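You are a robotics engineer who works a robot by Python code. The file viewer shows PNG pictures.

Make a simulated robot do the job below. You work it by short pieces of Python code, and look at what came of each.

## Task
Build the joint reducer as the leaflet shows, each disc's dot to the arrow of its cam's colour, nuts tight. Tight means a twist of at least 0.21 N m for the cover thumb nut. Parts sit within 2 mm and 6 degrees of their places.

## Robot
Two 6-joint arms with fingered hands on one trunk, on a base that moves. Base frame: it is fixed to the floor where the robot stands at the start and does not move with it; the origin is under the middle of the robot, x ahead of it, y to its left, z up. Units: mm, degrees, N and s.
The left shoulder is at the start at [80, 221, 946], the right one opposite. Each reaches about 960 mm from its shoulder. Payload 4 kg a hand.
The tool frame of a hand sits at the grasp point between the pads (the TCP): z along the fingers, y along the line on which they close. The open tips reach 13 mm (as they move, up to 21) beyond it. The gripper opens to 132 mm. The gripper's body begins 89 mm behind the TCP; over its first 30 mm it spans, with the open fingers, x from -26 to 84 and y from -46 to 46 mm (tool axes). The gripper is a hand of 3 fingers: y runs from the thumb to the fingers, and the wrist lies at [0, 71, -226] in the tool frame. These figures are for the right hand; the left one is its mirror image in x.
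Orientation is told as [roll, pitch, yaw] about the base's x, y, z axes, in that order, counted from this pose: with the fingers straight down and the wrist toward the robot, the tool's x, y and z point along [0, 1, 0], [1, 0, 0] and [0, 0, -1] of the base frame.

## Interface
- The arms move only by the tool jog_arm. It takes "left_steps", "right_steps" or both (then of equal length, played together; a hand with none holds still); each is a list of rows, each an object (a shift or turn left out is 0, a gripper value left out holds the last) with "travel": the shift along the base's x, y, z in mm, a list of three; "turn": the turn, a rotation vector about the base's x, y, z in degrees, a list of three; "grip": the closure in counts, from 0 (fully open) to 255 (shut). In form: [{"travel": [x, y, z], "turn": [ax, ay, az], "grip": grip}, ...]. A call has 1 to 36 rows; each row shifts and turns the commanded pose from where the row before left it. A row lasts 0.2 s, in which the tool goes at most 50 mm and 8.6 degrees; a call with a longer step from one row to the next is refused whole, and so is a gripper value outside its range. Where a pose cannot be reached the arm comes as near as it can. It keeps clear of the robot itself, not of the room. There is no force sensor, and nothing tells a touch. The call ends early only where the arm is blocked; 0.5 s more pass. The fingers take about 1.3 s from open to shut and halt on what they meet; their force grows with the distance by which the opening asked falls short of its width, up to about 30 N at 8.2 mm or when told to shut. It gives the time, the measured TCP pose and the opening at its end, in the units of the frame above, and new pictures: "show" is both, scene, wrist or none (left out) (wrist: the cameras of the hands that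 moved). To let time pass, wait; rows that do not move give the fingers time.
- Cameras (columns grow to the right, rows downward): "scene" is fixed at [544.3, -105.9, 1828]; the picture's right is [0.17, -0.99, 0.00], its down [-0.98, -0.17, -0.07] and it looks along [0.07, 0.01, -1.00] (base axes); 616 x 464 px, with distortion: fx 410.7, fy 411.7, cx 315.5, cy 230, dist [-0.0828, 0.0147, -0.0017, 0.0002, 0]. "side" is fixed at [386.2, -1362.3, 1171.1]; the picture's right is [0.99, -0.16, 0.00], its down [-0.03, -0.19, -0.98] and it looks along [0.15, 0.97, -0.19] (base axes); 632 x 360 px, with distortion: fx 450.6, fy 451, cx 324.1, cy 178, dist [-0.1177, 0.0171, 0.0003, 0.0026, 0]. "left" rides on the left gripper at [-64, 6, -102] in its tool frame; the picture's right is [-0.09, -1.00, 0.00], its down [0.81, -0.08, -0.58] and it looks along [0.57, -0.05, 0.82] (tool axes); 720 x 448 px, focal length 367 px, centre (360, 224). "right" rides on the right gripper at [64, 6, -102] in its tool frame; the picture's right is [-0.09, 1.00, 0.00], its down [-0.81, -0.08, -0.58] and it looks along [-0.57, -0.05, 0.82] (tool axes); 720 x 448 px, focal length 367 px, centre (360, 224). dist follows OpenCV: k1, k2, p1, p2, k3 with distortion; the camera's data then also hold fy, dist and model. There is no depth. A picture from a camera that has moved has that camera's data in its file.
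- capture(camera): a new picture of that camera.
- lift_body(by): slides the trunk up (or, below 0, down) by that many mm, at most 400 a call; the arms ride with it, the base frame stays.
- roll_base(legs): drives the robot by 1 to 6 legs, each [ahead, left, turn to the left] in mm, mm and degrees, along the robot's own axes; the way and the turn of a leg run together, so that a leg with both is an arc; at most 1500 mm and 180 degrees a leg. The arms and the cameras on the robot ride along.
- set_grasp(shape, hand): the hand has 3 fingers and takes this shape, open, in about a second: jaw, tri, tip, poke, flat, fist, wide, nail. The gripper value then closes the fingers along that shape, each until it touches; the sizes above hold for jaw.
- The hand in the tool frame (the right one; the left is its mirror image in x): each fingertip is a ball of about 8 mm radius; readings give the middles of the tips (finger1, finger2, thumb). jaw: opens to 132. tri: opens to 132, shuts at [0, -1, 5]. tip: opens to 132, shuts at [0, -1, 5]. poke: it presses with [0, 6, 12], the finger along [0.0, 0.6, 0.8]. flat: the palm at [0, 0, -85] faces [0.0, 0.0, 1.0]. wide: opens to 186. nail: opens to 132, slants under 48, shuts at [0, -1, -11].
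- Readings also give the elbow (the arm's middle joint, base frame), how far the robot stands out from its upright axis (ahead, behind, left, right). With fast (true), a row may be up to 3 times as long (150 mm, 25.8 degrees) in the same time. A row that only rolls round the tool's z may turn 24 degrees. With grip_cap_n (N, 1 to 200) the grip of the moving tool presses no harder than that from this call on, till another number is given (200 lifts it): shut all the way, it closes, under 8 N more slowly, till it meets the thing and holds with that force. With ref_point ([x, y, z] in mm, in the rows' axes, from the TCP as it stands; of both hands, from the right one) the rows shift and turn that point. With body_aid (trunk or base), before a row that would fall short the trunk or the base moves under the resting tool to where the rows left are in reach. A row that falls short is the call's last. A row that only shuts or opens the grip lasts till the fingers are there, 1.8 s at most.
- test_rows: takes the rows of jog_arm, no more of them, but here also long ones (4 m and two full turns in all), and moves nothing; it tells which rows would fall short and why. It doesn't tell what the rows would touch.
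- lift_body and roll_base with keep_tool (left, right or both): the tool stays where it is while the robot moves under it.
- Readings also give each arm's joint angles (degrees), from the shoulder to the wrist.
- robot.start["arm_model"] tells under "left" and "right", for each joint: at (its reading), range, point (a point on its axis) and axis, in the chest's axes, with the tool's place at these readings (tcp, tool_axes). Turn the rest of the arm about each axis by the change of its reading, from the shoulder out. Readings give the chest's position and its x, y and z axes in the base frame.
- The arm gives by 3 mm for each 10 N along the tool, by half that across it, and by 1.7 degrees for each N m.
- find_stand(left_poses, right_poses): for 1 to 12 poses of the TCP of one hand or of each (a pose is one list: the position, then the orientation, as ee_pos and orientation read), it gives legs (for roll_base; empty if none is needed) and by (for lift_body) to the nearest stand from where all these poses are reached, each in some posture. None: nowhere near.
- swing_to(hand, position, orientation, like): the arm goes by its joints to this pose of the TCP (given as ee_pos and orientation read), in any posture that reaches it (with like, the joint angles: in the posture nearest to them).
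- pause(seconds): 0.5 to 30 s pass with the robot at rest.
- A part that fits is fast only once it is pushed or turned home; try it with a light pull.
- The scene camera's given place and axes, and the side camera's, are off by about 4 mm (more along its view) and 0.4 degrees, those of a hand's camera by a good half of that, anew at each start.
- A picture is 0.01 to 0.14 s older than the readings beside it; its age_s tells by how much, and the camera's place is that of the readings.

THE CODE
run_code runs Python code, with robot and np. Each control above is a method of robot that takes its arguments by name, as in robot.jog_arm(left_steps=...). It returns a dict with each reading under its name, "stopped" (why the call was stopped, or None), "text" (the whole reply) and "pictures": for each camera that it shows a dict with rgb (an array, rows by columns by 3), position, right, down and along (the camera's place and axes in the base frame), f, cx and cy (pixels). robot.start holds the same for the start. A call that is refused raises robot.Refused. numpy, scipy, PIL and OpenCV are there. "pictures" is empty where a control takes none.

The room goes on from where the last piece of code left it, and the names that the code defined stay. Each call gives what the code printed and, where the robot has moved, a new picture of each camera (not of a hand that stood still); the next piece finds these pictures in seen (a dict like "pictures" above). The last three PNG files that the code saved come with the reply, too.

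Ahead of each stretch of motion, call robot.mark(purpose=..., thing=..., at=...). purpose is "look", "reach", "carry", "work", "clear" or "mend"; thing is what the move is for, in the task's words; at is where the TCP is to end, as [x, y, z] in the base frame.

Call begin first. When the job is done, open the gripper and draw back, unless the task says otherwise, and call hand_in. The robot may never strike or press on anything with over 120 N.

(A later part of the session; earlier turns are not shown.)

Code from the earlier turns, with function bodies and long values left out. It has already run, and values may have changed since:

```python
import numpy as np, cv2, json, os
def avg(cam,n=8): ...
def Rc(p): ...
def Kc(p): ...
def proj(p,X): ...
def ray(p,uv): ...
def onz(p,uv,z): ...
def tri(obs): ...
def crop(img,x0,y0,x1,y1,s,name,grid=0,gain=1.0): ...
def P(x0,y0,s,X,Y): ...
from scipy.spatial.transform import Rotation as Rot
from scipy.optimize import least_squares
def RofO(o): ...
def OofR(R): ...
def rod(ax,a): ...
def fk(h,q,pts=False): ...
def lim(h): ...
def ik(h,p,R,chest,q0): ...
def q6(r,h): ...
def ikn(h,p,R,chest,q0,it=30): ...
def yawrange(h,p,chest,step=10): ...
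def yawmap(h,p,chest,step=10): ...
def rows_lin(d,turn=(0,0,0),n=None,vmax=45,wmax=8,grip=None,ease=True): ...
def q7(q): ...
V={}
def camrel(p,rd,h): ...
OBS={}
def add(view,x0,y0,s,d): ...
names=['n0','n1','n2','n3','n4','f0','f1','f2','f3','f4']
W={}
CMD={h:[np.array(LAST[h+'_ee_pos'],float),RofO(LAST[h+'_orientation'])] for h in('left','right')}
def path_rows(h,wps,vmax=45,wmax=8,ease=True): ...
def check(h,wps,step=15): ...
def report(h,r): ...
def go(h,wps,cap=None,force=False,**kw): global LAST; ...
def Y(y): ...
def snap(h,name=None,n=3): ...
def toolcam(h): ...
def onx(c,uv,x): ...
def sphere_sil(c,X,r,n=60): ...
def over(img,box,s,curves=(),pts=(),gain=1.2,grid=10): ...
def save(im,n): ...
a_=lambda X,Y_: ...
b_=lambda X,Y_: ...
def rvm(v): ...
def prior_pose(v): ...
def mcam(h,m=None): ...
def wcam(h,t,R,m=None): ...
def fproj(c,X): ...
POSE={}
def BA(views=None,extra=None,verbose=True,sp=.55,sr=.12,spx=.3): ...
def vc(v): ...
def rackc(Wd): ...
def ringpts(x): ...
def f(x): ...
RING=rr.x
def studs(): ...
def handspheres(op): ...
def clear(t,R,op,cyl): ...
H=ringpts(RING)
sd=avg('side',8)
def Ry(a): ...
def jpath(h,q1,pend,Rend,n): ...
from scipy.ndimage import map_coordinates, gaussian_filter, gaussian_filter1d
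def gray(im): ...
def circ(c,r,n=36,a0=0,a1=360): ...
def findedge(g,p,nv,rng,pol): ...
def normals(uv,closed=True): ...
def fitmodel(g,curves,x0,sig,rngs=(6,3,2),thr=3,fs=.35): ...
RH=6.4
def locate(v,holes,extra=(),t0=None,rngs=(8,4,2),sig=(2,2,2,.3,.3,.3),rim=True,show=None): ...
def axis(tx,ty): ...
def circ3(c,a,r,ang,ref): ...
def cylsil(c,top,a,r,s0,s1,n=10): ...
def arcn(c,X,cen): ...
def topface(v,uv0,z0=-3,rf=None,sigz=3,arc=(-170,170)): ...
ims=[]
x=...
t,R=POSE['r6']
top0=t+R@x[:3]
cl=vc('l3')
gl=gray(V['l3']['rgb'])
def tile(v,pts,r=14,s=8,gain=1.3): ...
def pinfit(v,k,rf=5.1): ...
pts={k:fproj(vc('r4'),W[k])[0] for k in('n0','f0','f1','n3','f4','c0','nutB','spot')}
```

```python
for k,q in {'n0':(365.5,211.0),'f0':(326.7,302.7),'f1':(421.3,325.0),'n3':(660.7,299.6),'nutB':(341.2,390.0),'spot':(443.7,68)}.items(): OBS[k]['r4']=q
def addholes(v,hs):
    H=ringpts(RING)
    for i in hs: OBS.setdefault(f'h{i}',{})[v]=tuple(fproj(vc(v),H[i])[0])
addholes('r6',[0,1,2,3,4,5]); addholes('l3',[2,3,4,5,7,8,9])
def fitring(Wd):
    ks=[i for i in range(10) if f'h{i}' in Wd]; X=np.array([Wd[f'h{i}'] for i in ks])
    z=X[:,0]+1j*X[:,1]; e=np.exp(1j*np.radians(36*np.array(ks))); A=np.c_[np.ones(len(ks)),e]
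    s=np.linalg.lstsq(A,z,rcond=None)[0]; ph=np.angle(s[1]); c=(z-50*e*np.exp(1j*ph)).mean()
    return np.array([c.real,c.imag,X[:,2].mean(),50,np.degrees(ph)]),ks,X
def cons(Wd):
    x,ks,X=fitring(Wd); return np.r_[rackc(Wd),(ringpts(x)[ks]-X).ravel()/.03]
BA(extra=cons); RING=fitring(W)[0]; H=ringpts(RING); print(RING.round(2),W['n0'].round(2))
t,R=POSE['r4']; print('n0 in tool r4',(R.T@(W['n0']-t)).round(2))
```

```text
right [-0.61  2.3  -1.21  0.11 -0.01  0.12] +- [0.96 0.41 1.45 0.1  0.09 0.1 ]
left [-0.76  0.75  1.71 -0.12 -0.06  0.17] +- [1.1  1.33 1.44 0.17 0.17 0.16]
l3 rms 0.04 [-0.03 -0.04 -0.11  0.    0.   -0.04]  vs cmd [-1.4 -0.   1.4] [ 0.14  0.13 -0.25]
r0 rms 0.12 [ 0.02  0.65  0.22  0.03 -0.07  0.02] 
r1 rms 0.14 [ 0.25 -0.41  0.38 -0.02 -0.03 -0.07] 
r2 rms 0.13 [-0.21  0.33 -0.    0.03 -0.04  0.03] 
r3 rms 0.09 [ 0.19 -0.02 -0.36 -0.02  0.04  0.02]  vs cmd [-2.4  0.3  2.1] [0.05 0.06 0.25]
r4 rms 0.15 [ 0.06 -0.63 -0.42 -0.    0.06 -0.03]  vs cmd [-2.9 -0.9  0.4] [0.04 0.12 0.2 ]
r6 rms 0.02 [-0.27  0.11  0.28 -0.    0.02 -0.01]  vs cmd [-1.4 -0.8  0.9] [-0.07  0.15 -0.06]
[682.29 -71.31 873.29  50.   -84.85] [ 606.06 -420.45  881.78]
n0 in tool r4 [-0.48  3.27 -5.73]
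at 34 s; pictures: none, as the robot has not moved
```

```python
locate('r6',[0,1,2,3,4,5]); locate('l3',[2,3,4,5,7,8,9],t0=POSE['l3'],sig=(1,1,1,.2,.2,.2))
def toolpt(h,uv,z):
    c=mcam(h); r_=ray(c,uv)[0]; return c['position']+r_*(z-c['position'][2])/r_[2]
t,R=POSE['r6']; tp_=toolpt('right',(385.3,211.3),-5.7); top0=t+R@tp_; print(tp_.round(2),(top0-H[3]).round(2))
cl=vc('l3')
for L in (36,37,38,39,40):
    def curves(x):
        a=axis(x[0],x[1]); cu=[(uv,1,n) for uv,n in cylsil(cl,top0,a,x[2],L-19,L-3)]
        b=top0+a*L; uv,n=arcn(cl,circ3(b,a,5.1,np.linspace(-45,45,9),cl['position']-b),b+0*a); cu.append((uv,1,n)); return cu
    xx,info=fitmodel(gl,curves,[0,0,5.9],[10,10,.3],(6,3,2),thr=1.5)
    b=top0+axis(*xx[:2])*L; print(L,xx.round(2),info['inl'],info['n'],round(info['rms'],2),'bottom-hole',(b-H[3]).round(2))
    if L==38: save(over(V['l3']['rgb'],(385,215,430,290),14,[c[0] for c in curves(xx)],gain=1.5),'b.png')
# side camera: local shift from the holes and studs
sdp=sd; ST_=studs()
cu=[proj(sdp,circ(H[i],6.3)) for i in range(10)]+[proj(sdp,[[x,y,RING[2]],[x,y,935.3]]) for x,y in ST_]
cu+=[(proj(sdp,circ(top0+[0,0,-38],6)),1)]
save(over(sdp['rgb'],(340,160,385,200),24,cu,gain=1.5,grid=5),'a.png')
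```

```text
r6 dpose [-0.2   0.06  0.31  0.06  0.12  0.    6.3 ] {'n': 144, 'inl': 143, 'rms': 0.1690198793470624}
l3 dpose [ 0.25  0.05 -0.16 -0.05  0.01 -0.08  5.75] {'n': 196, 'inl': 196, 'rms': 0.1353710184953947}
[-1.14  9.48 -5.7 ] [ 0.64  4.53 58.34]
36 [-7.69  2.91  5.61] 29 29 0.2 bottom-hole [-4.17  6.34 22.71]
37 [-2.05 -3.89  5.69] 29 29 0.2 bottom-hole [-0.68  2.02 21.45]
38 [ 1.12 -7.64  5.73] 29 29 0.21 bottom-hole [ 1.38 -0.52 20.68]
39 [  3.52 -10.44   5.77] 29 29 0.22 bottom-hole [ 3.   -2.53 20.05]
40 [  5.51 -12.74   5.8 ] 29 29 0.22 bottom-hole [ 4.39 -4.25 19.49]
at 34 s; pictures: b.png, a.png
```

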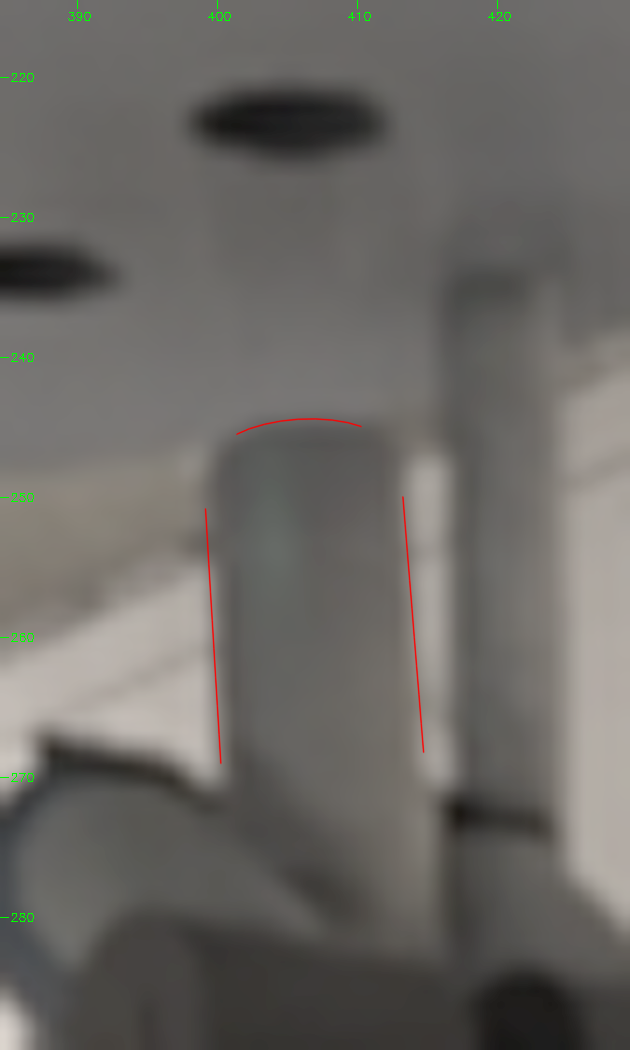

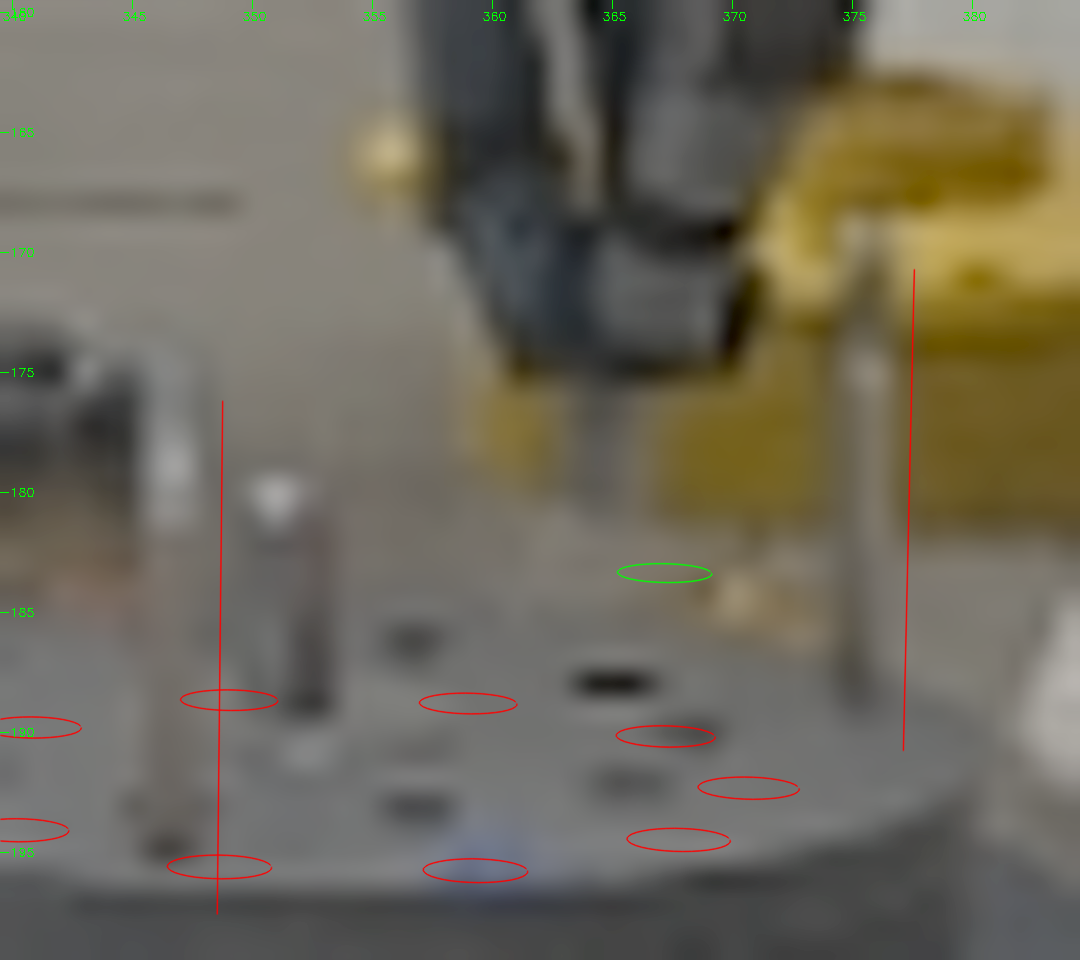

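```python
def align(a,b):
    v=np.cross(a,b); s=np.linalg.norm(v); return np.eye(3) if s<1e-9 else Rot.from_rotvec(v/s*np.arctan2(s,a@b)).as_matrix()
B=H[3]+[-0.5,1.8,21.3]; a=(B-top0)/np.linalg.norm(B-top0); Q=align(a,np.array([0,0,-1.]))
t,R=POSE['r6']; tn=H[3]+[0,0,3]+Q@(t-B)
PIN=dict(top=tp_.copy(),bot=R.T@(B-t)); print(PIN,tn-t)
robot.mark(purpose='carry',thing='ring pin 1',at=[float(x) for x in tn-[0,0,12]])
r=go('right',[(CMD['right'][0]+tn-t,Q@CMD['right'][1],None,9)])
snap('right','r7'); snap('left','l4',6); POSE['l4']=POSE['l3']
locate('r7',[0,1,2,4]); locate('l4',[2,4,5,7,8,9],t0=POSE['l3'],sig=(.5,.5,.5,.1,.1,.1))
t,R=POSE['r7']; print('top',(t+R@PIN['top']-H[3]).round(2),'bot',(t+R@PIN['bot']-H[3]).round(2))
cl=vc('l4')
save(np.hstack([over(V['l4']['rgb'],(380,205,430,275),12,[u for u,n in cylsil(cl,t+R@PIN['top'],R@(PIN['bot']-PIN['top'])/37.2,6,10,37)]+[fproj(cl,circ(H[3],6.3)),(fproj(cl,circ(t+R@PIN['bot'],5.1)),1)],gain=1.5),over(V['r7']['rgb'],(330,110,430,250),6,gain=1.6)]),'a.png')
```

```text
{'top': array([-1.13654616,  9.48048984, -5.7       ]), 'bot': array([ 0.17197237,  6.90267401, 31.34213202])} [ -0.45630344  -4.08474921 -18.86553127]
right t 34.7 stopped None pos [727.8, -60.2, 907.4] ori [-2.1, -3.7, 97.1] d [-2.  -0.3  1.3] [-0.28  0.13  0.03] open 0.0 tips [[11.8, 3.8, 3.3], [-11.7, 5.6, 3.9], [-0.1, -2.9, 2.3]]
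r7 dpose [-0.03  0.25 -0.02  0.11 -0.11  0.06  6.34] {'n': 112, 'inl': 112, 'rms': 0.15319349731443666}
l4 dpose [-0.32 -0.34  0.09 -0.02  0.03 -0.05  5.75] {'n': 168, 'inl': 168, 'rms': 0.16293258312882603}
top [-0.69  1.24 40.76] bot [-0.56  1.1   3.6 ]
at 35 s; pictures: scene, right, side, a.png
```

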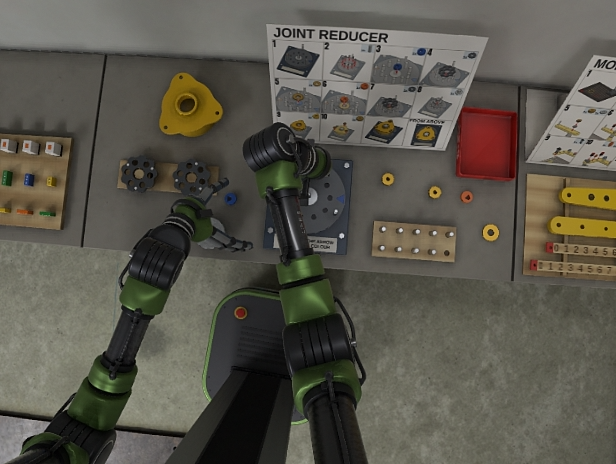

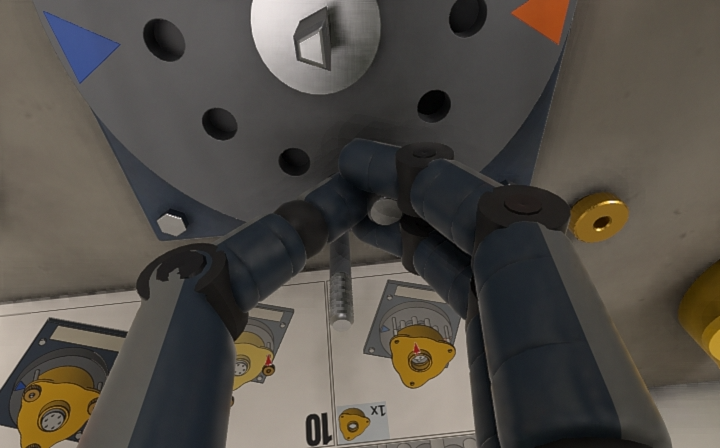

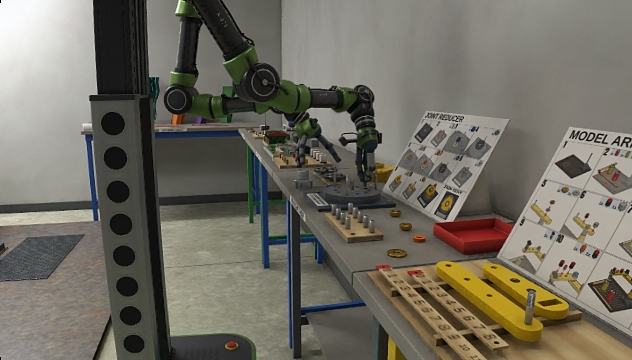

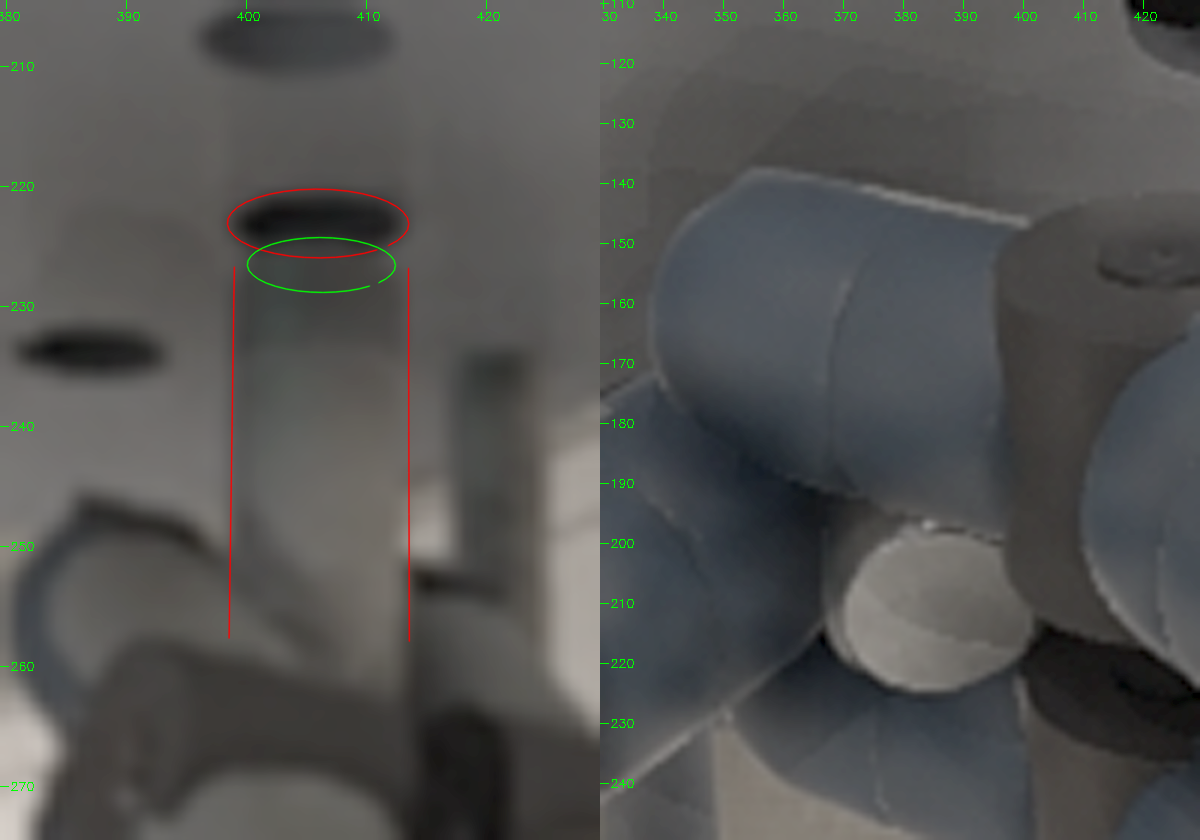

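```python
p0=CMD['right'][0]
r=go('right',[(p0+[0.6,-1.1,-1],None,None),(p0+[0.6,-1.1,-10],None,None,3)])
snap('right','r8'); snap('left','l5',6); POSE['l5']=POSE['l4']
locate('r8',[0,1,2,4])
t,R=POSE['r8']; print('top',(t+R@PIN['top']-H[3]).round(2),'bot',(t+R@PIN['bot']-H[3]).round(2))
save(np.hstack([over(V['l5']['rgb'],(380,205,430,275),12,[u for u,n in cylsil(cl,t+R@PIN['top'],R@(PIN['bot']-PIN['top'])/37.2,6,10,37)]+[fproj(cl,circ(H[3],6.3))],gain=1.5),over(V['r8']['rgb'],(330,110,430,250),6,gain=1.6)]),'a.png')
c=vc('r6'); save(over(V['r6']['rgb'],(165,0,320,165),7,[(fproj(c,circ(H[i]-[0,0,d],6.3,60)),j) for i in(0,1,2) for j,d in enumerate((8,10,12))],gain=2),'b.png')
```

```text
right t 36.0 stopped None pos [729.0, -62.6, 897.7] ori [-2.1, -3.7, 97.1] d [-1.4 -1.6  1.6] [-0.28  0.13  0.03] open 0.0 tips [[11.8, 3.8, 3.3], [-11.7, 5.6, 3.9], [-0.1, -2.9, 2.3]]
r8 dpose [ 0.43  1.53 -0.52  0.15 -0.12  0.02  6.32] {'n': 112, 'inl': 112, 'rms': 0.2036798654724447}
top [ 0.92 -0.4  29.77] bot [ 1.07 -0.51 -7.38]
at 36 s; pictures: scene, right, side, a.png, b.png
```

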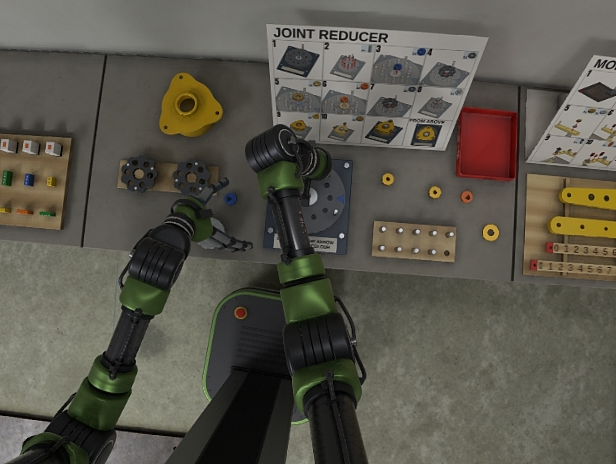

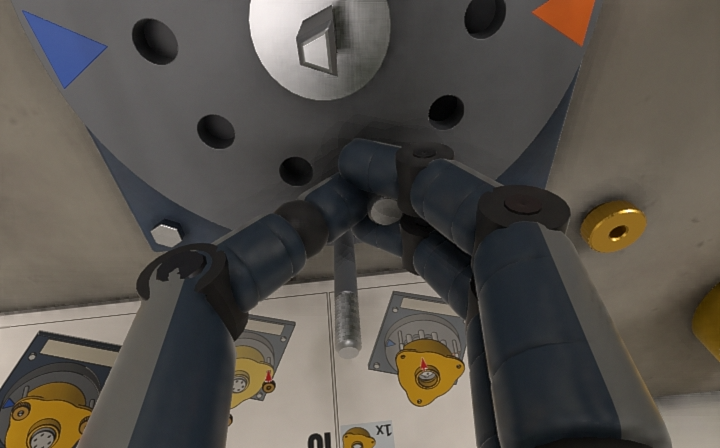

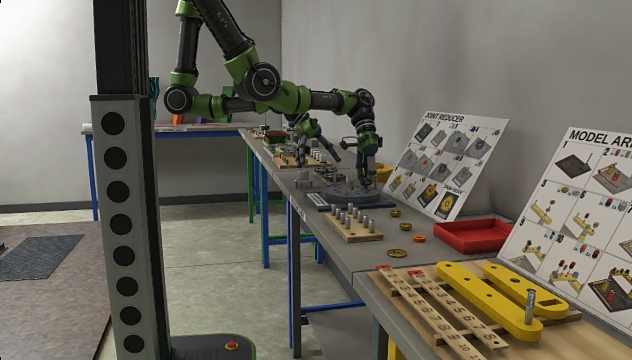

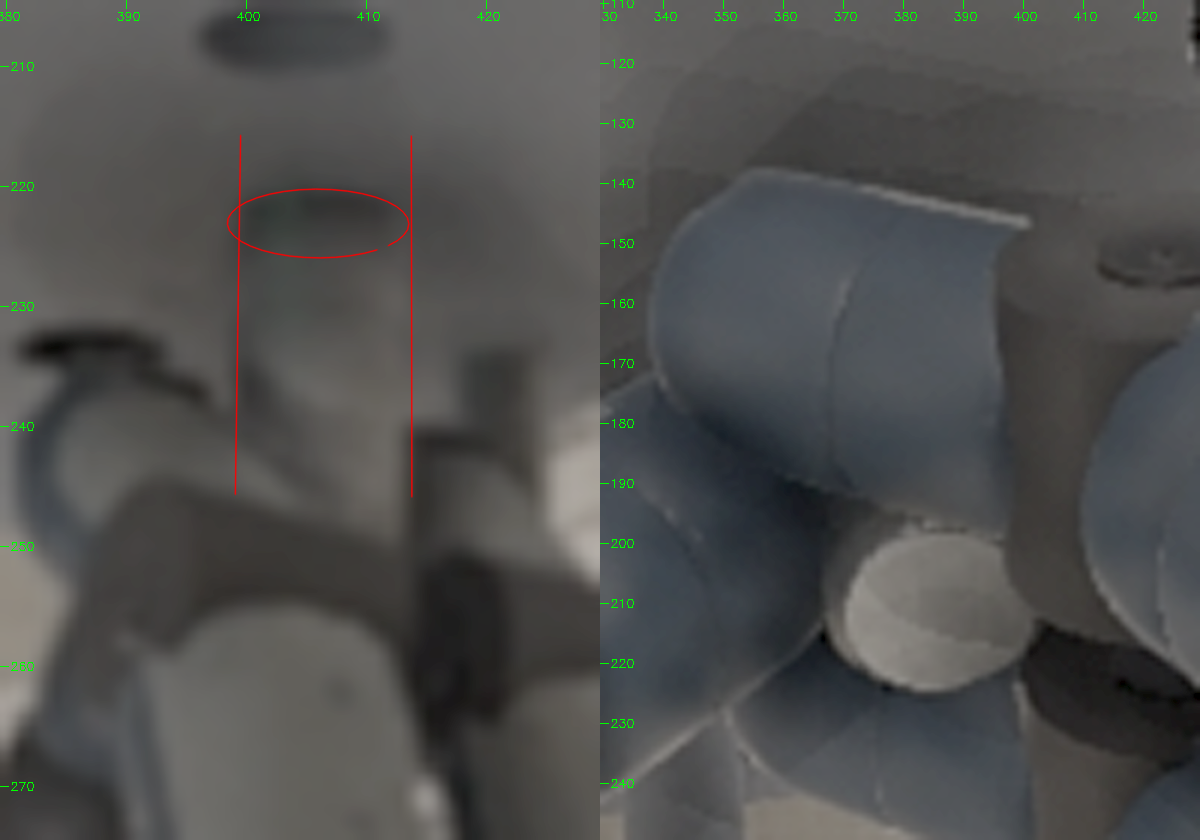

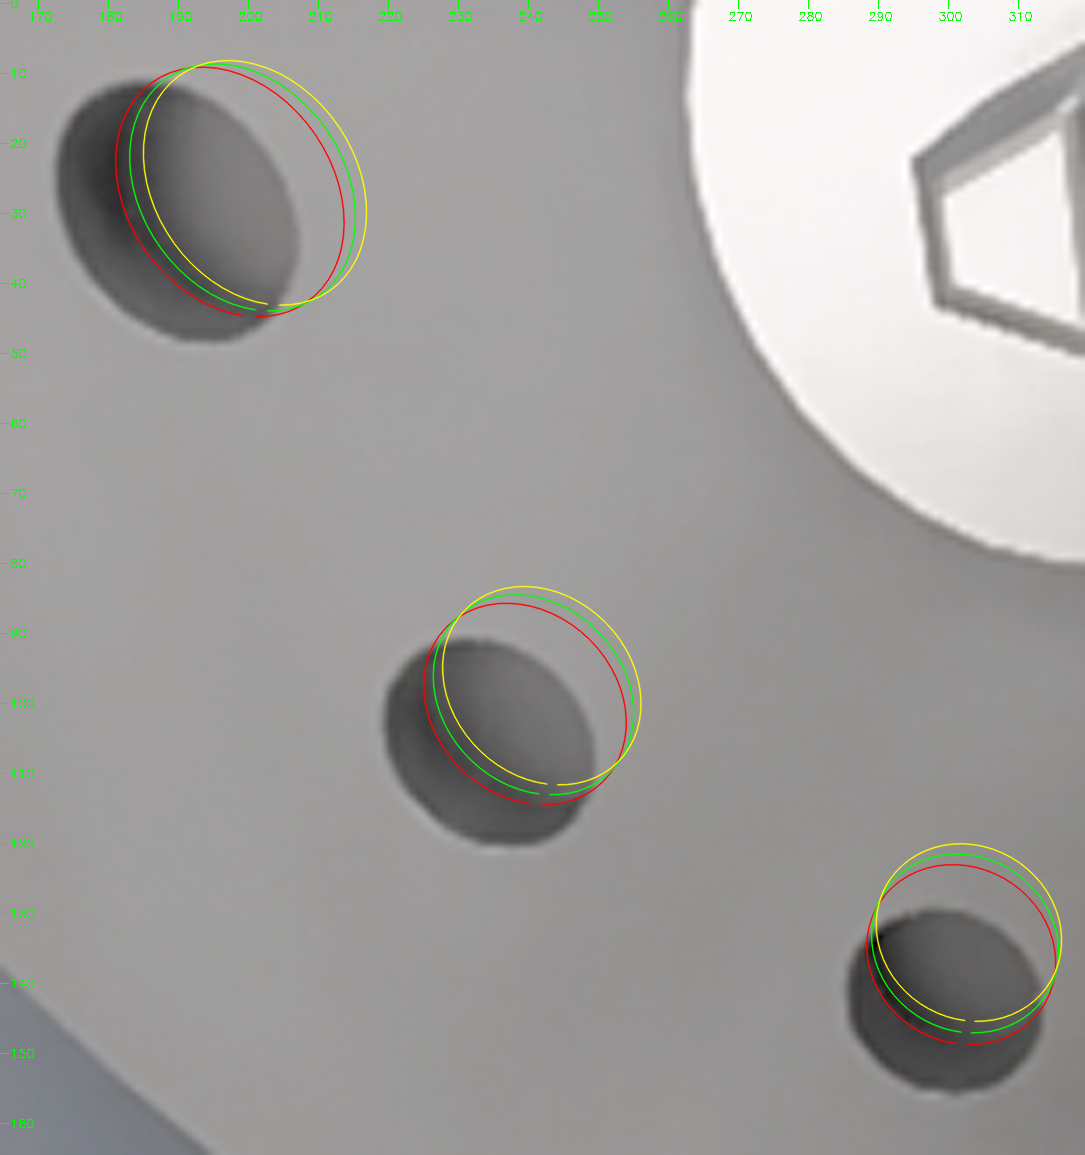

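```python
robot.mark(purpose='work',thing='ring pin 1',at=[728,-62,893])
p0=CMD['right'][0]
r=go('right',[(p0+[-0.5,0.2,-6],None,None,3)])
snap('right','r9'); locate('r9',[0,1,2,4])
t,R=POSE['r9']; print('top',(t+R@PIN['top']-H[3]).round(2),'bot',(t+R@PIN['bot']-H[3]).round(2))
save(np.hstack([over(V[v]['rgb'],(330,150,430,250),7,gain=1.6) for v in('r8','r9')]),'a.png')
```

```text
right t 37.0 stopped None pos [729.6, -61.2, 893.8] ori [-2.2, -3.7, 97.1] d [-0.3 -0.4  3.7] [-0.27  0.03  0.03] open 0.0 tips [[12.9, 4.0, 3.8], [-11.7, 5.6, 3.9], [-0.1, -2.9, 2.3]]
r9 dpose [-0.45  0.61 -0.29  0.18 -0.05 -0.03  6.33] {'n': 112, 'inl': 112, 'rms': 0.19665026667715355}
top [ 0.69 -0.48 26.7 ] bot [  0.9   -0.58 -10.45]
at 37 s; pictures: scene, side, a.png
```

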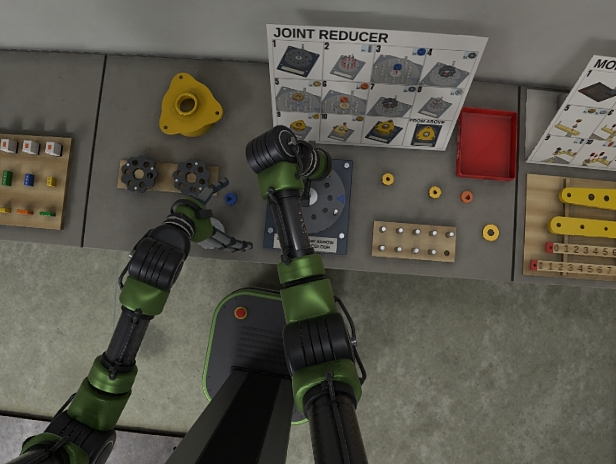

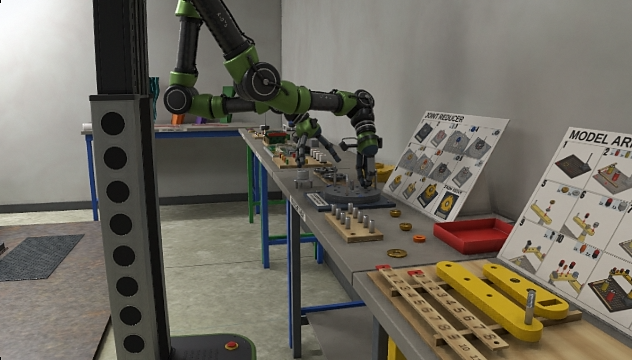

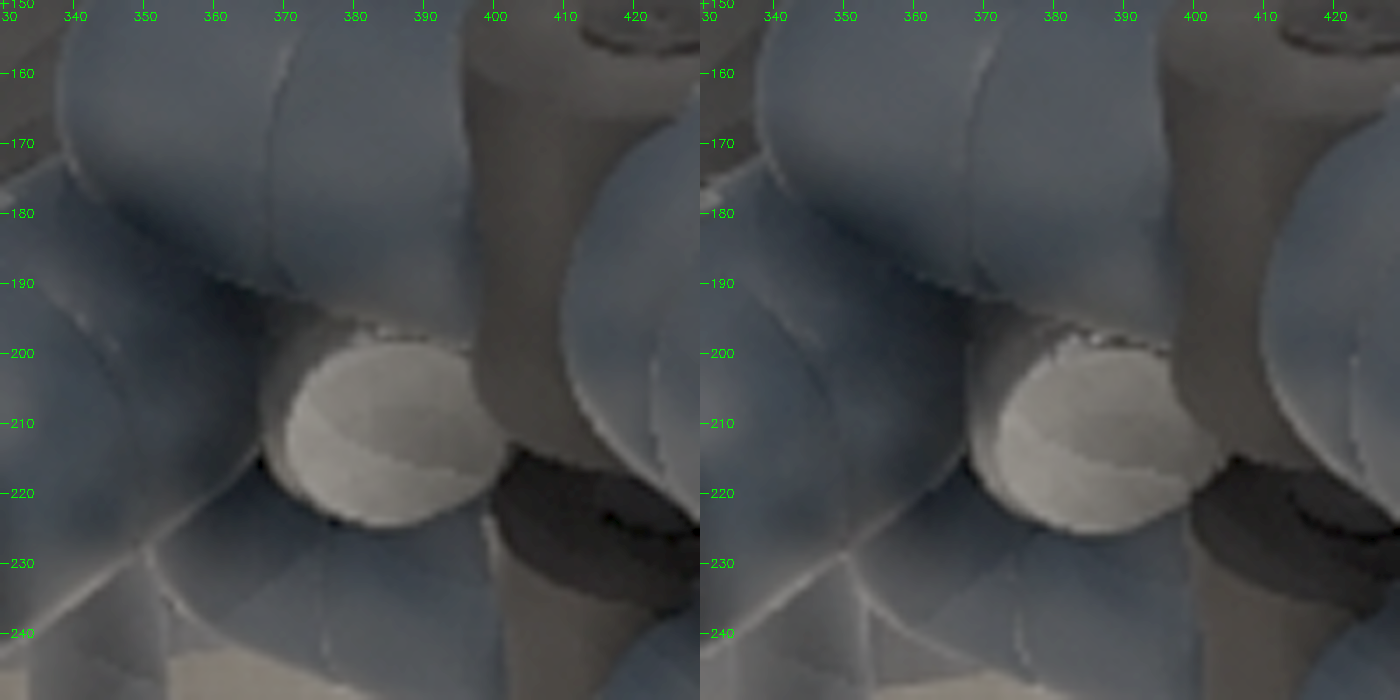

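```python
import matplotlib; matplotlib.use('Agg'); import matplotlib.pyplot as plt
fig,ax=plt.subplots(figsize=(10,6))
for v in('r6','r7','r9'):
    c=vc(v);g=gray(V[v]['rgb'])
    for i in(1,2,4):
        d=H[i]-c['position'];a0=np.degrees(np.arctan2(d[1],d[0])); ds=np.arange(1,18,.25)
        pr=[map_coordinates(g,fproj(c,circ(H[i]-[0,0,k],6.35,15,a0-30,a0+30))[:,::-1].T,order=1).mean() for k in ds]
        ax.plot(ds,pr,label=f'{v} h{i}')
ax.legend();ax.grid();fig.savefig('a.png');plt.close()
```

```text
Traceback (most recent call last):
  File "code37", line 2, in <module>
    import matplotlib; matplotlib.use('Agg'); import matplotlib.pyplot as plt
    ^^^^^^^^^^^^^^^^^
ModuleNotFoundError: No module named 'matplotlib'
at 37 s; pictures: none, as the robot has not moved
```

```python
ds=np.arange(6,15.1,.5); print('      ',' '.join('%4.1f'%d for d in ds))
for v in('r6','r7','r9'):
    c=vc(v);g=gray(V[v]['rgb'])
    for i in(1,2,4):
        d=H[i]-c['position'];a0=np.degrees(np.arctan2(d[1],d[0]))
        pr=[map_coordinates(g,fproj(c,circ(H[i]-[0,0,k],6.35,15,a0-30,a0+30))[:,::-1].T,order=1).mean() for k in ds]
        print(v,'h%d '%i,' '.join('%4.0f'%d for d in pr))
```

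```text
6.0  6.5  7.0  7.5  8.0  8.5  9.0  9.5 10.0 10.5 11.0 11.5 12.0 12.5 13.0 13.5 14.0 14.5 15.0
r6 h1    24   23   22   22   21   21   21   22   23   24   25   26   27   29   31   32   34   36   37
r6 h2    19   18   17   17   16   15   14   14   15   16   17   18   19   20   21   23   24   25   26
r6 h4    19   19   19   18   16   13   10    7    6    6    6    6    7    7    7    7    7    7    7
r7 h1    13   12   12   11   11   12   14   16   17   18   19   21   23   25   27   28   30   32   33
r7 h2    11   10    9    8    8    8    8    9    9   10   10   11   12   13   14   15   16   17   18
r7 h4    12   11   11   10    9    7    4    3    3    3    3    3    3    3    3    3    3    3    3
r9 h1    13   12   11   10   10   12   14   16   17   19   20   22   24   26   28   30   32   33   35
r9 h2    10    9    9    8    8    9    7    5    5    6    6    7    8    8    9    9   10   11   11
r9 h4    11   11   10    9    8    7    4    3    4    4    4    4    4    4    4    4    4    4    4
at 37 s; pictures: none, as the robot has not moved
```

```python
p0=CMD['right'][0]
r=go('right',[(p0+[0,0,5],None,None,3)])
snap('right','r10'); locate('r10',[0,1,2,4])
t,R=POSE['r10']; print('top',(t+R@PIN['top']-H[3]).round(2),'bot',(t+R@PIN['bot']-H[3]).round(2))
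save(np.hstack([over(V[v]['rgb'],(330,150,430,250),7,gain=1.6) for v in('r9','r10')]),'a.png')
```

```text
right t 37.7 stopped None pos [729.6, -62.4, 895.8] ori [-2.1, -3.7, 97.1] d [-0.3 -1.6  0.7] [-0.28  0.13  0.03] open 0.0 tips [[12.2, 4.0, 3.8], [-11.7, 5.6, 3.9], [-0.1, -2.9, 2.3]]
r10 dpose [-0.39  1.25 -1.71  0.19 -0.12  0.01  6.32] {'n': 112, 'inl': 111, 'rms': 0.19100069782281273}
top [ 0.88 -0.5  27.7 ] bot [ 1.05 -0.58 -9.45]
at 38 s; pictures: scene, side, a.png
```

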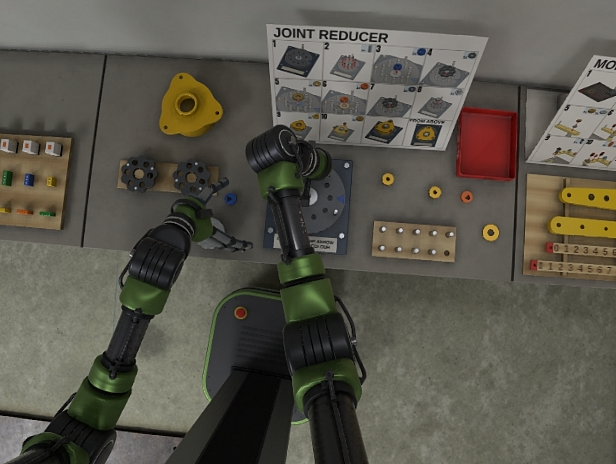

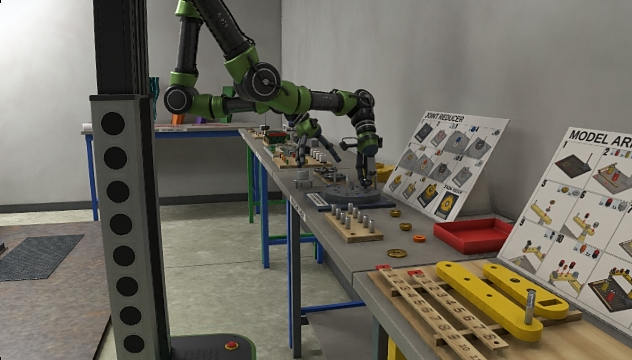

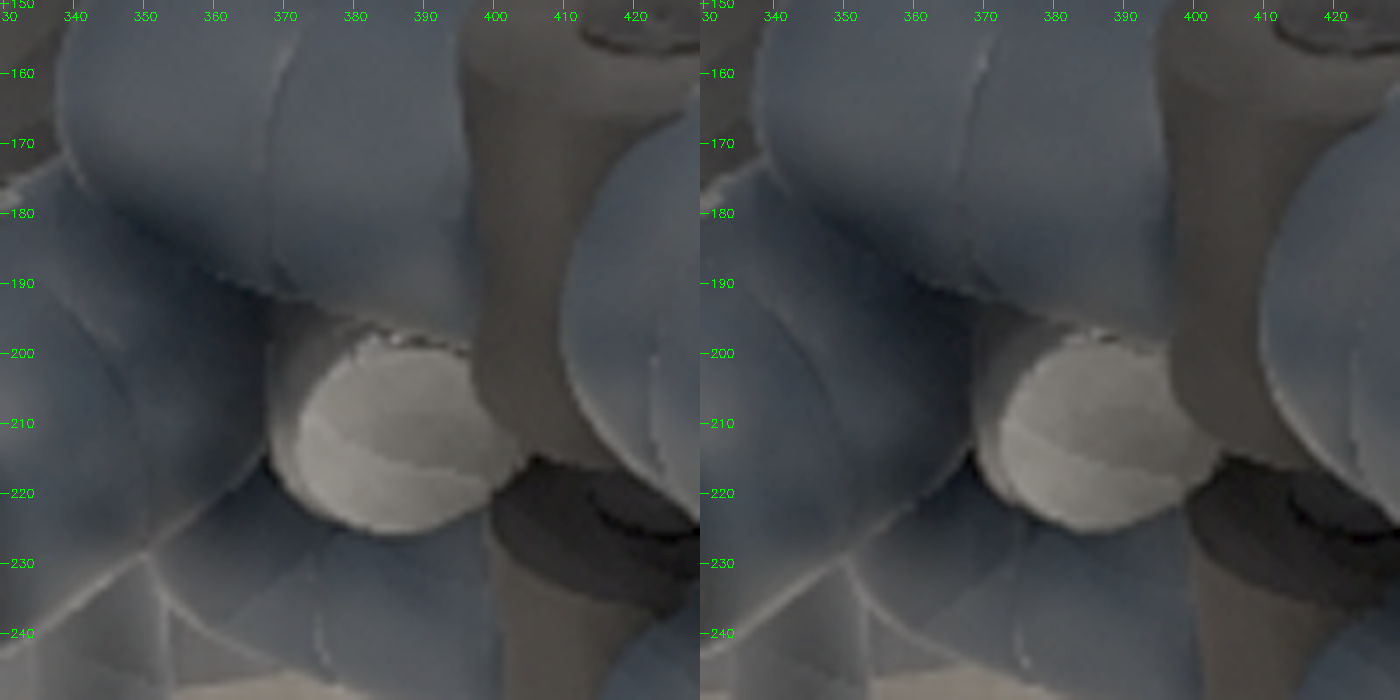

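```python
p0=CMD['right'][0]
r=go('right',[(p0+[0,0,2],None,None,3)])
snap('right','r11'); locate('r11',[0,1,2,4])
t,R=POSE['r11']; print('top',(t+R@PIN['top']-H[3]).round(2),'bot',(t+R@PIN['bot']-H[3]).round(2))
save(np.hstack([over(V[v]['rgb'],(330,150,430,250),7,gain=1.6) for v in('r10','r11')]),'a.png')
```

```text
right t 38.2 stopped None pos [728.9, -62.8, 898.1] ori [-2.1, -3.7, 97.1] d [-1. -2.  1.] [-0.28  0.13  0.03] open 0.0 tips [[12.2, 4.0, 3.8], [-11.7, 5.6, 3.9], [-0.1, -2.9, 2.3]]
r11 dpose [ 0.24  0.92 -1.27  0.14 -0.15  0.03  6.33] {'n': 112, 'inl': 110, 'rms': 0.18481701416117277}
top [ 0.8  -0.28 30.02] bot [ 0.97 -0.43 -7.14]
at 38 s; pictures: scene, side, a.png
```

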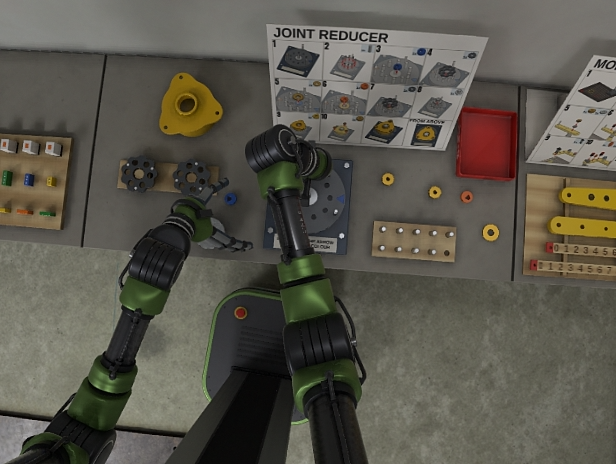

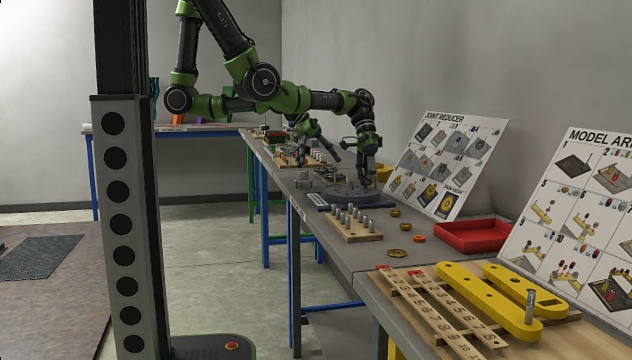

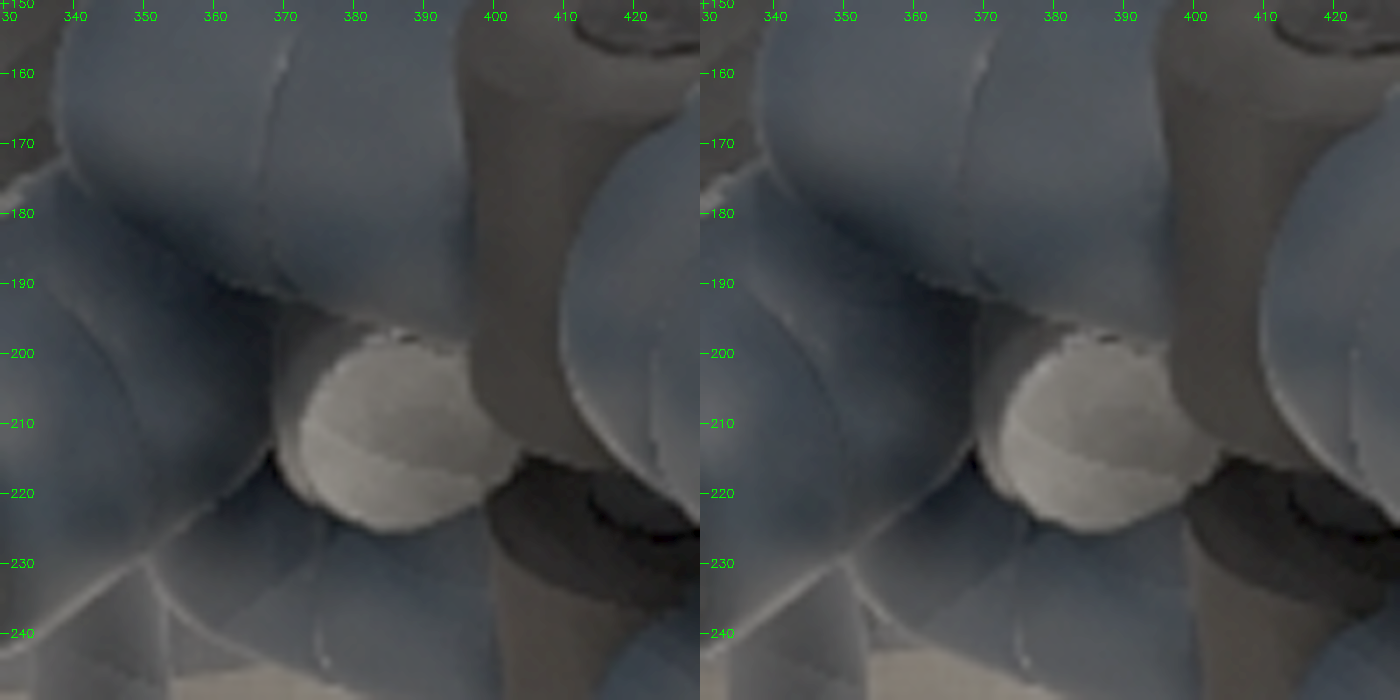

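```python
p0=CMD['right'][0]
r=go('right',[(p0+[0,0,-3],None,None,3)])
robot.mark(purpose='clear',thing='ring pin 1',at=[728,-62,950])
r=go('right',[(CMD['right'][0],None,200)])
snap('right','r12')
BIAS=np.array([-2.2,-0.3,1.0])
R=Y(120); tp=W['n1']-R@[0,3.5,0]-BIAS
robot.mark(purpose='reach',thing='ring pin 2',at=[float(tp[0]),float(tp[1]),880])
p0=CMD['right'][0]
r=go('right',[(p0+[0,0,25],None,None,14),(p0+[0,0,58],Y(97),None),([690,-200,953],Y(108),210),([tp[0],tp[1],925],R,210),([tp[0],tp[1],903],R,210,22)])
snap('right','r13'); snap('left','l6',6); POSE['l6']=POSE['l4']
cl=vc('l6')
save(np.hstack([over(V['l6']['rgb'],(380,205,430,275),12,[u for u,n in cylsil(cl,H[3]+[0,0,27],np.array([0,0,-1.]),6,0,27)]+[fproj(cl,circ(H[3]+[0,0,27],5.1))],gain=1.5),over(V['r12']['rgb'],(330,110,430,250),6,gain=1.6)]),'a.png')
```

```text
right t 38.7 stopped None pos [727.8, -62.2, 895.4] ori [-2.1, -3.7, 97.1] d [-2.1 -1.4  1.3] [-0.28  0.13  0.03] open 0.0 tips [[12.2, 4.0, 3.8], [-12.1, 3.4, 5.2], [-0.1, -2.9, 2.3]]
right t 40.1 stopped None pos [727.7, -62.0, 895.1] ori [-2.1, -3.7, 97.1] d [-2.2 -1.2  1. ] [-0.28  0.13  0.03] open 29.3 tips [[11.6, 23.1, 5.0], [-13.0, 23.5, 6.6], [-0.2, -22.9, 3.9]]
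right t 43.4 stopped None pos [606.1, -382.1, 904.6] ori [0.1, 0.1, 119.8] d [-0.3  1.1  1.6] [-0.14  0.04 -0.2 ] open 22.3 tips [[12.1, 19.7, 4.8], [-11.5, 18.8, 5.6], [0.4, -20.0, 4.4]]
at 43 s; pictures: scene, right, side, a.png
```

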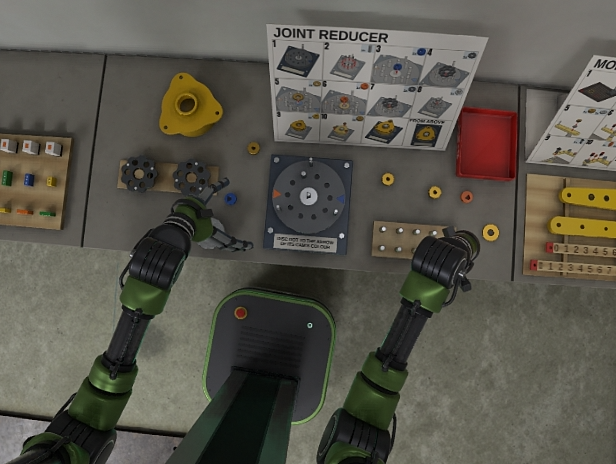

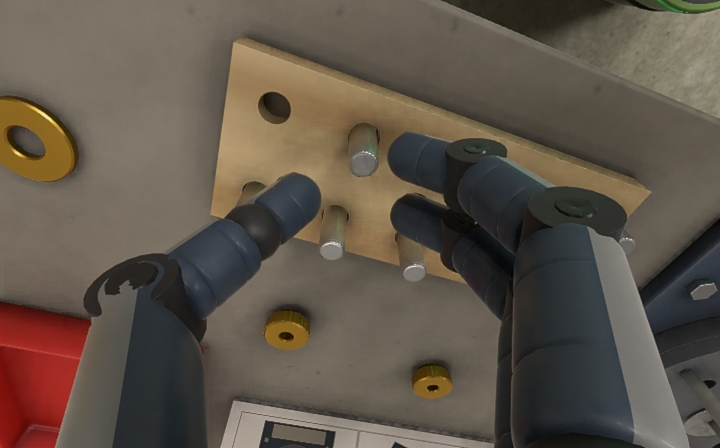

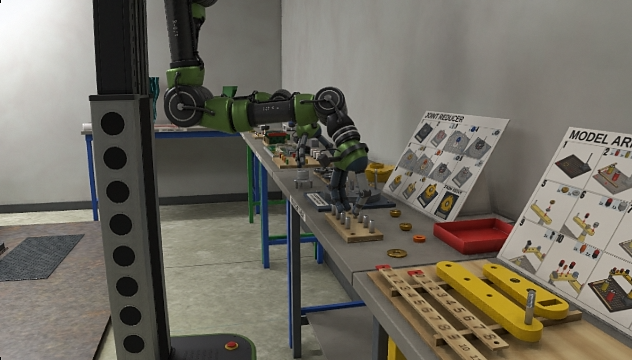

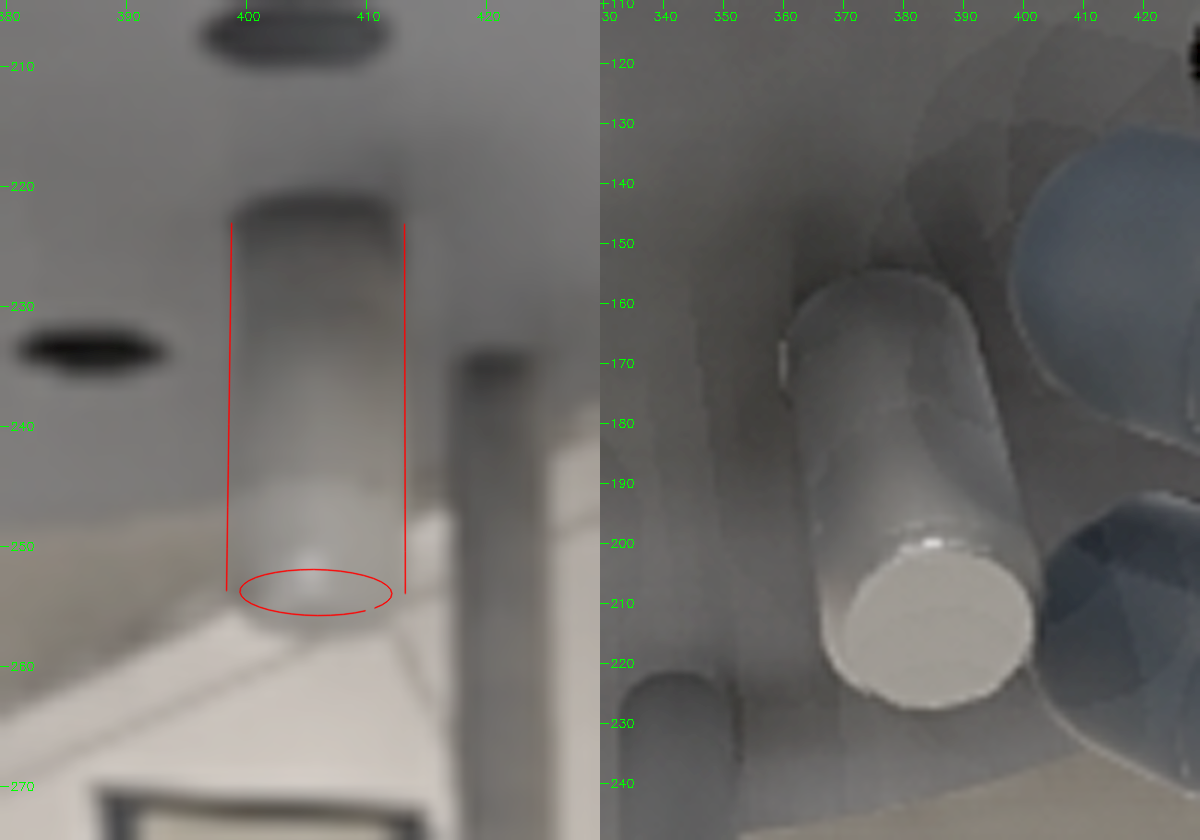

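```python
def toparc(c,X,r=5.35,a=110,n=20):
    return arcn(c,circ3(X,np.array([0,0,1.]),r,np.linspace(-a,a,n),X-c['position']),X)
def occl(h,uv,op):
    s=handspheres(op); c=mcam(h); r=ray(c,uv); d=s[:,:3]-c['position']
    al=r@d.T; dist=np.sqrt(np.maximum((d**2).sum(1)[None]-al**2,0)); return (dist<s[:,3]+2.0).any(1)
def locate_rack(v,pins,show=None):
    p=V[v];h=p['hand'];t,R=prior_pose(p); g=p['rgb'][...,2].astype(float); op=p['rd'][h+'_opening']
    c0=wcam(h,t,R); use=[]
    for k in pins:
        uv,n=toparc(c0,W[k]); 
        if (not occl(h,uv,op).any()) and uv[:,0].min()>5 and uv[:,0].max()<715 and uv[:,1].min()>5 and uv[:,1].max()<443: use.append(k)
    def curves(x):
        c=wcam(h,t+x[:3],rvm(x[3:6])@R); return [(toparc(c,W[k],x[6])[0],-1,toparc(c,W[k],x[6])[1]) for k in use]
    x,info=fitmodel(g,curves,[0,0,0,0,0,0,5.35],[1,1,.7,.12,.12,.12,.15],(5,3,2))
    POSE[v]=(t+x[:3],rvm(x[3:6])@R); print(v,use,x.round(2),{k:info[k] for k in('n','inl','rms')},'vs cmd',(POSE[v][0]-p['cmd'][0]).round(2))
    if show: save(over(p['rgb'],(230,70,470,300),5,[c[0] for c in curves(x)]),show)
RACK=[k for k in names if k!='n0']
locate_rack('r13',RACK,'a.png')
t,R=POSE['r13']; print('n1 in tool',(R.T@(W['n1']-t)).round(2))
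c=vc('r13');g=gray(V['r13']['rgb'])
def curves(x): return [(fproj(c,circ([W['n0'][0]+x[0],W['n0'][1]+x[1],x[2]],x[3])),1,True)]
x,info=fitmodel(g,curves,[0,0,853.8,6.8],[.1,.1,2,1]); print('rack hole',x.round(2),info['inl'])
Xh=np.r_[W['n0'][:2],x[2]]; d=Xh-c['position'];a0=np.degrees(np.arctan2(d[1],d[0])); ds=np.arange(5,14,.5)
print(ds);print(np.round([map_coordinates(g,fproj(c,circ(Xh-[0,0,k],x[3],15,a0-30,a0+30))[:,::-1].T,order=1).mean() for k in ds]))
locate('r12',[0,1,2,4]); t,R=POSE['r12']
c=vc('r12'); g=gray(V['r12']['rgb'])
def curves(x):
    uv,n=toparc(c,H[3]+x[:3],x[3],a=120); return [(uv,-1,n)]
print(fitmodel(g,curves,[0,0,28,5.35],[.15,.15,2,.1],(4,2,2))[0].round(2))
```

```text
r13 ['n1', 'f1', 'f2'] [ 0.19 -0.01 -0.31 -0.08  0.02  0.07  5.08] {'n': 54, 'inl': 46, 'rms': 0.2454260861264343} vs cmd [-0.66  0.8   1.07]
n1 in tool [ 1.82  3.38 22.28]
rack hole [5.0000e-02 2.0000e-01 8.5493e+02 6.7400e+00] 36
[ 5.   5.5  6.   6.5  7.   7.5  8.   8.5  9.   9.5 10.  10.5 11.  11.5
 12.  12.5 13.  13.5]
[72. 71. 69. 68. 66. 65. 64. 62. 57. 49. 41. 36. 34. 34. 35. 36. 36. 36.]
r12 dpose [ 0.5   0.69 -0.2   0.18 -0.08  0.06  6.33] {'n': 99, 'inl': 93, 'rms': 0.20382263253212826}
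[ 0.07 -0.19 29.04  5.25]
at 43 s; pictures: a.png
```

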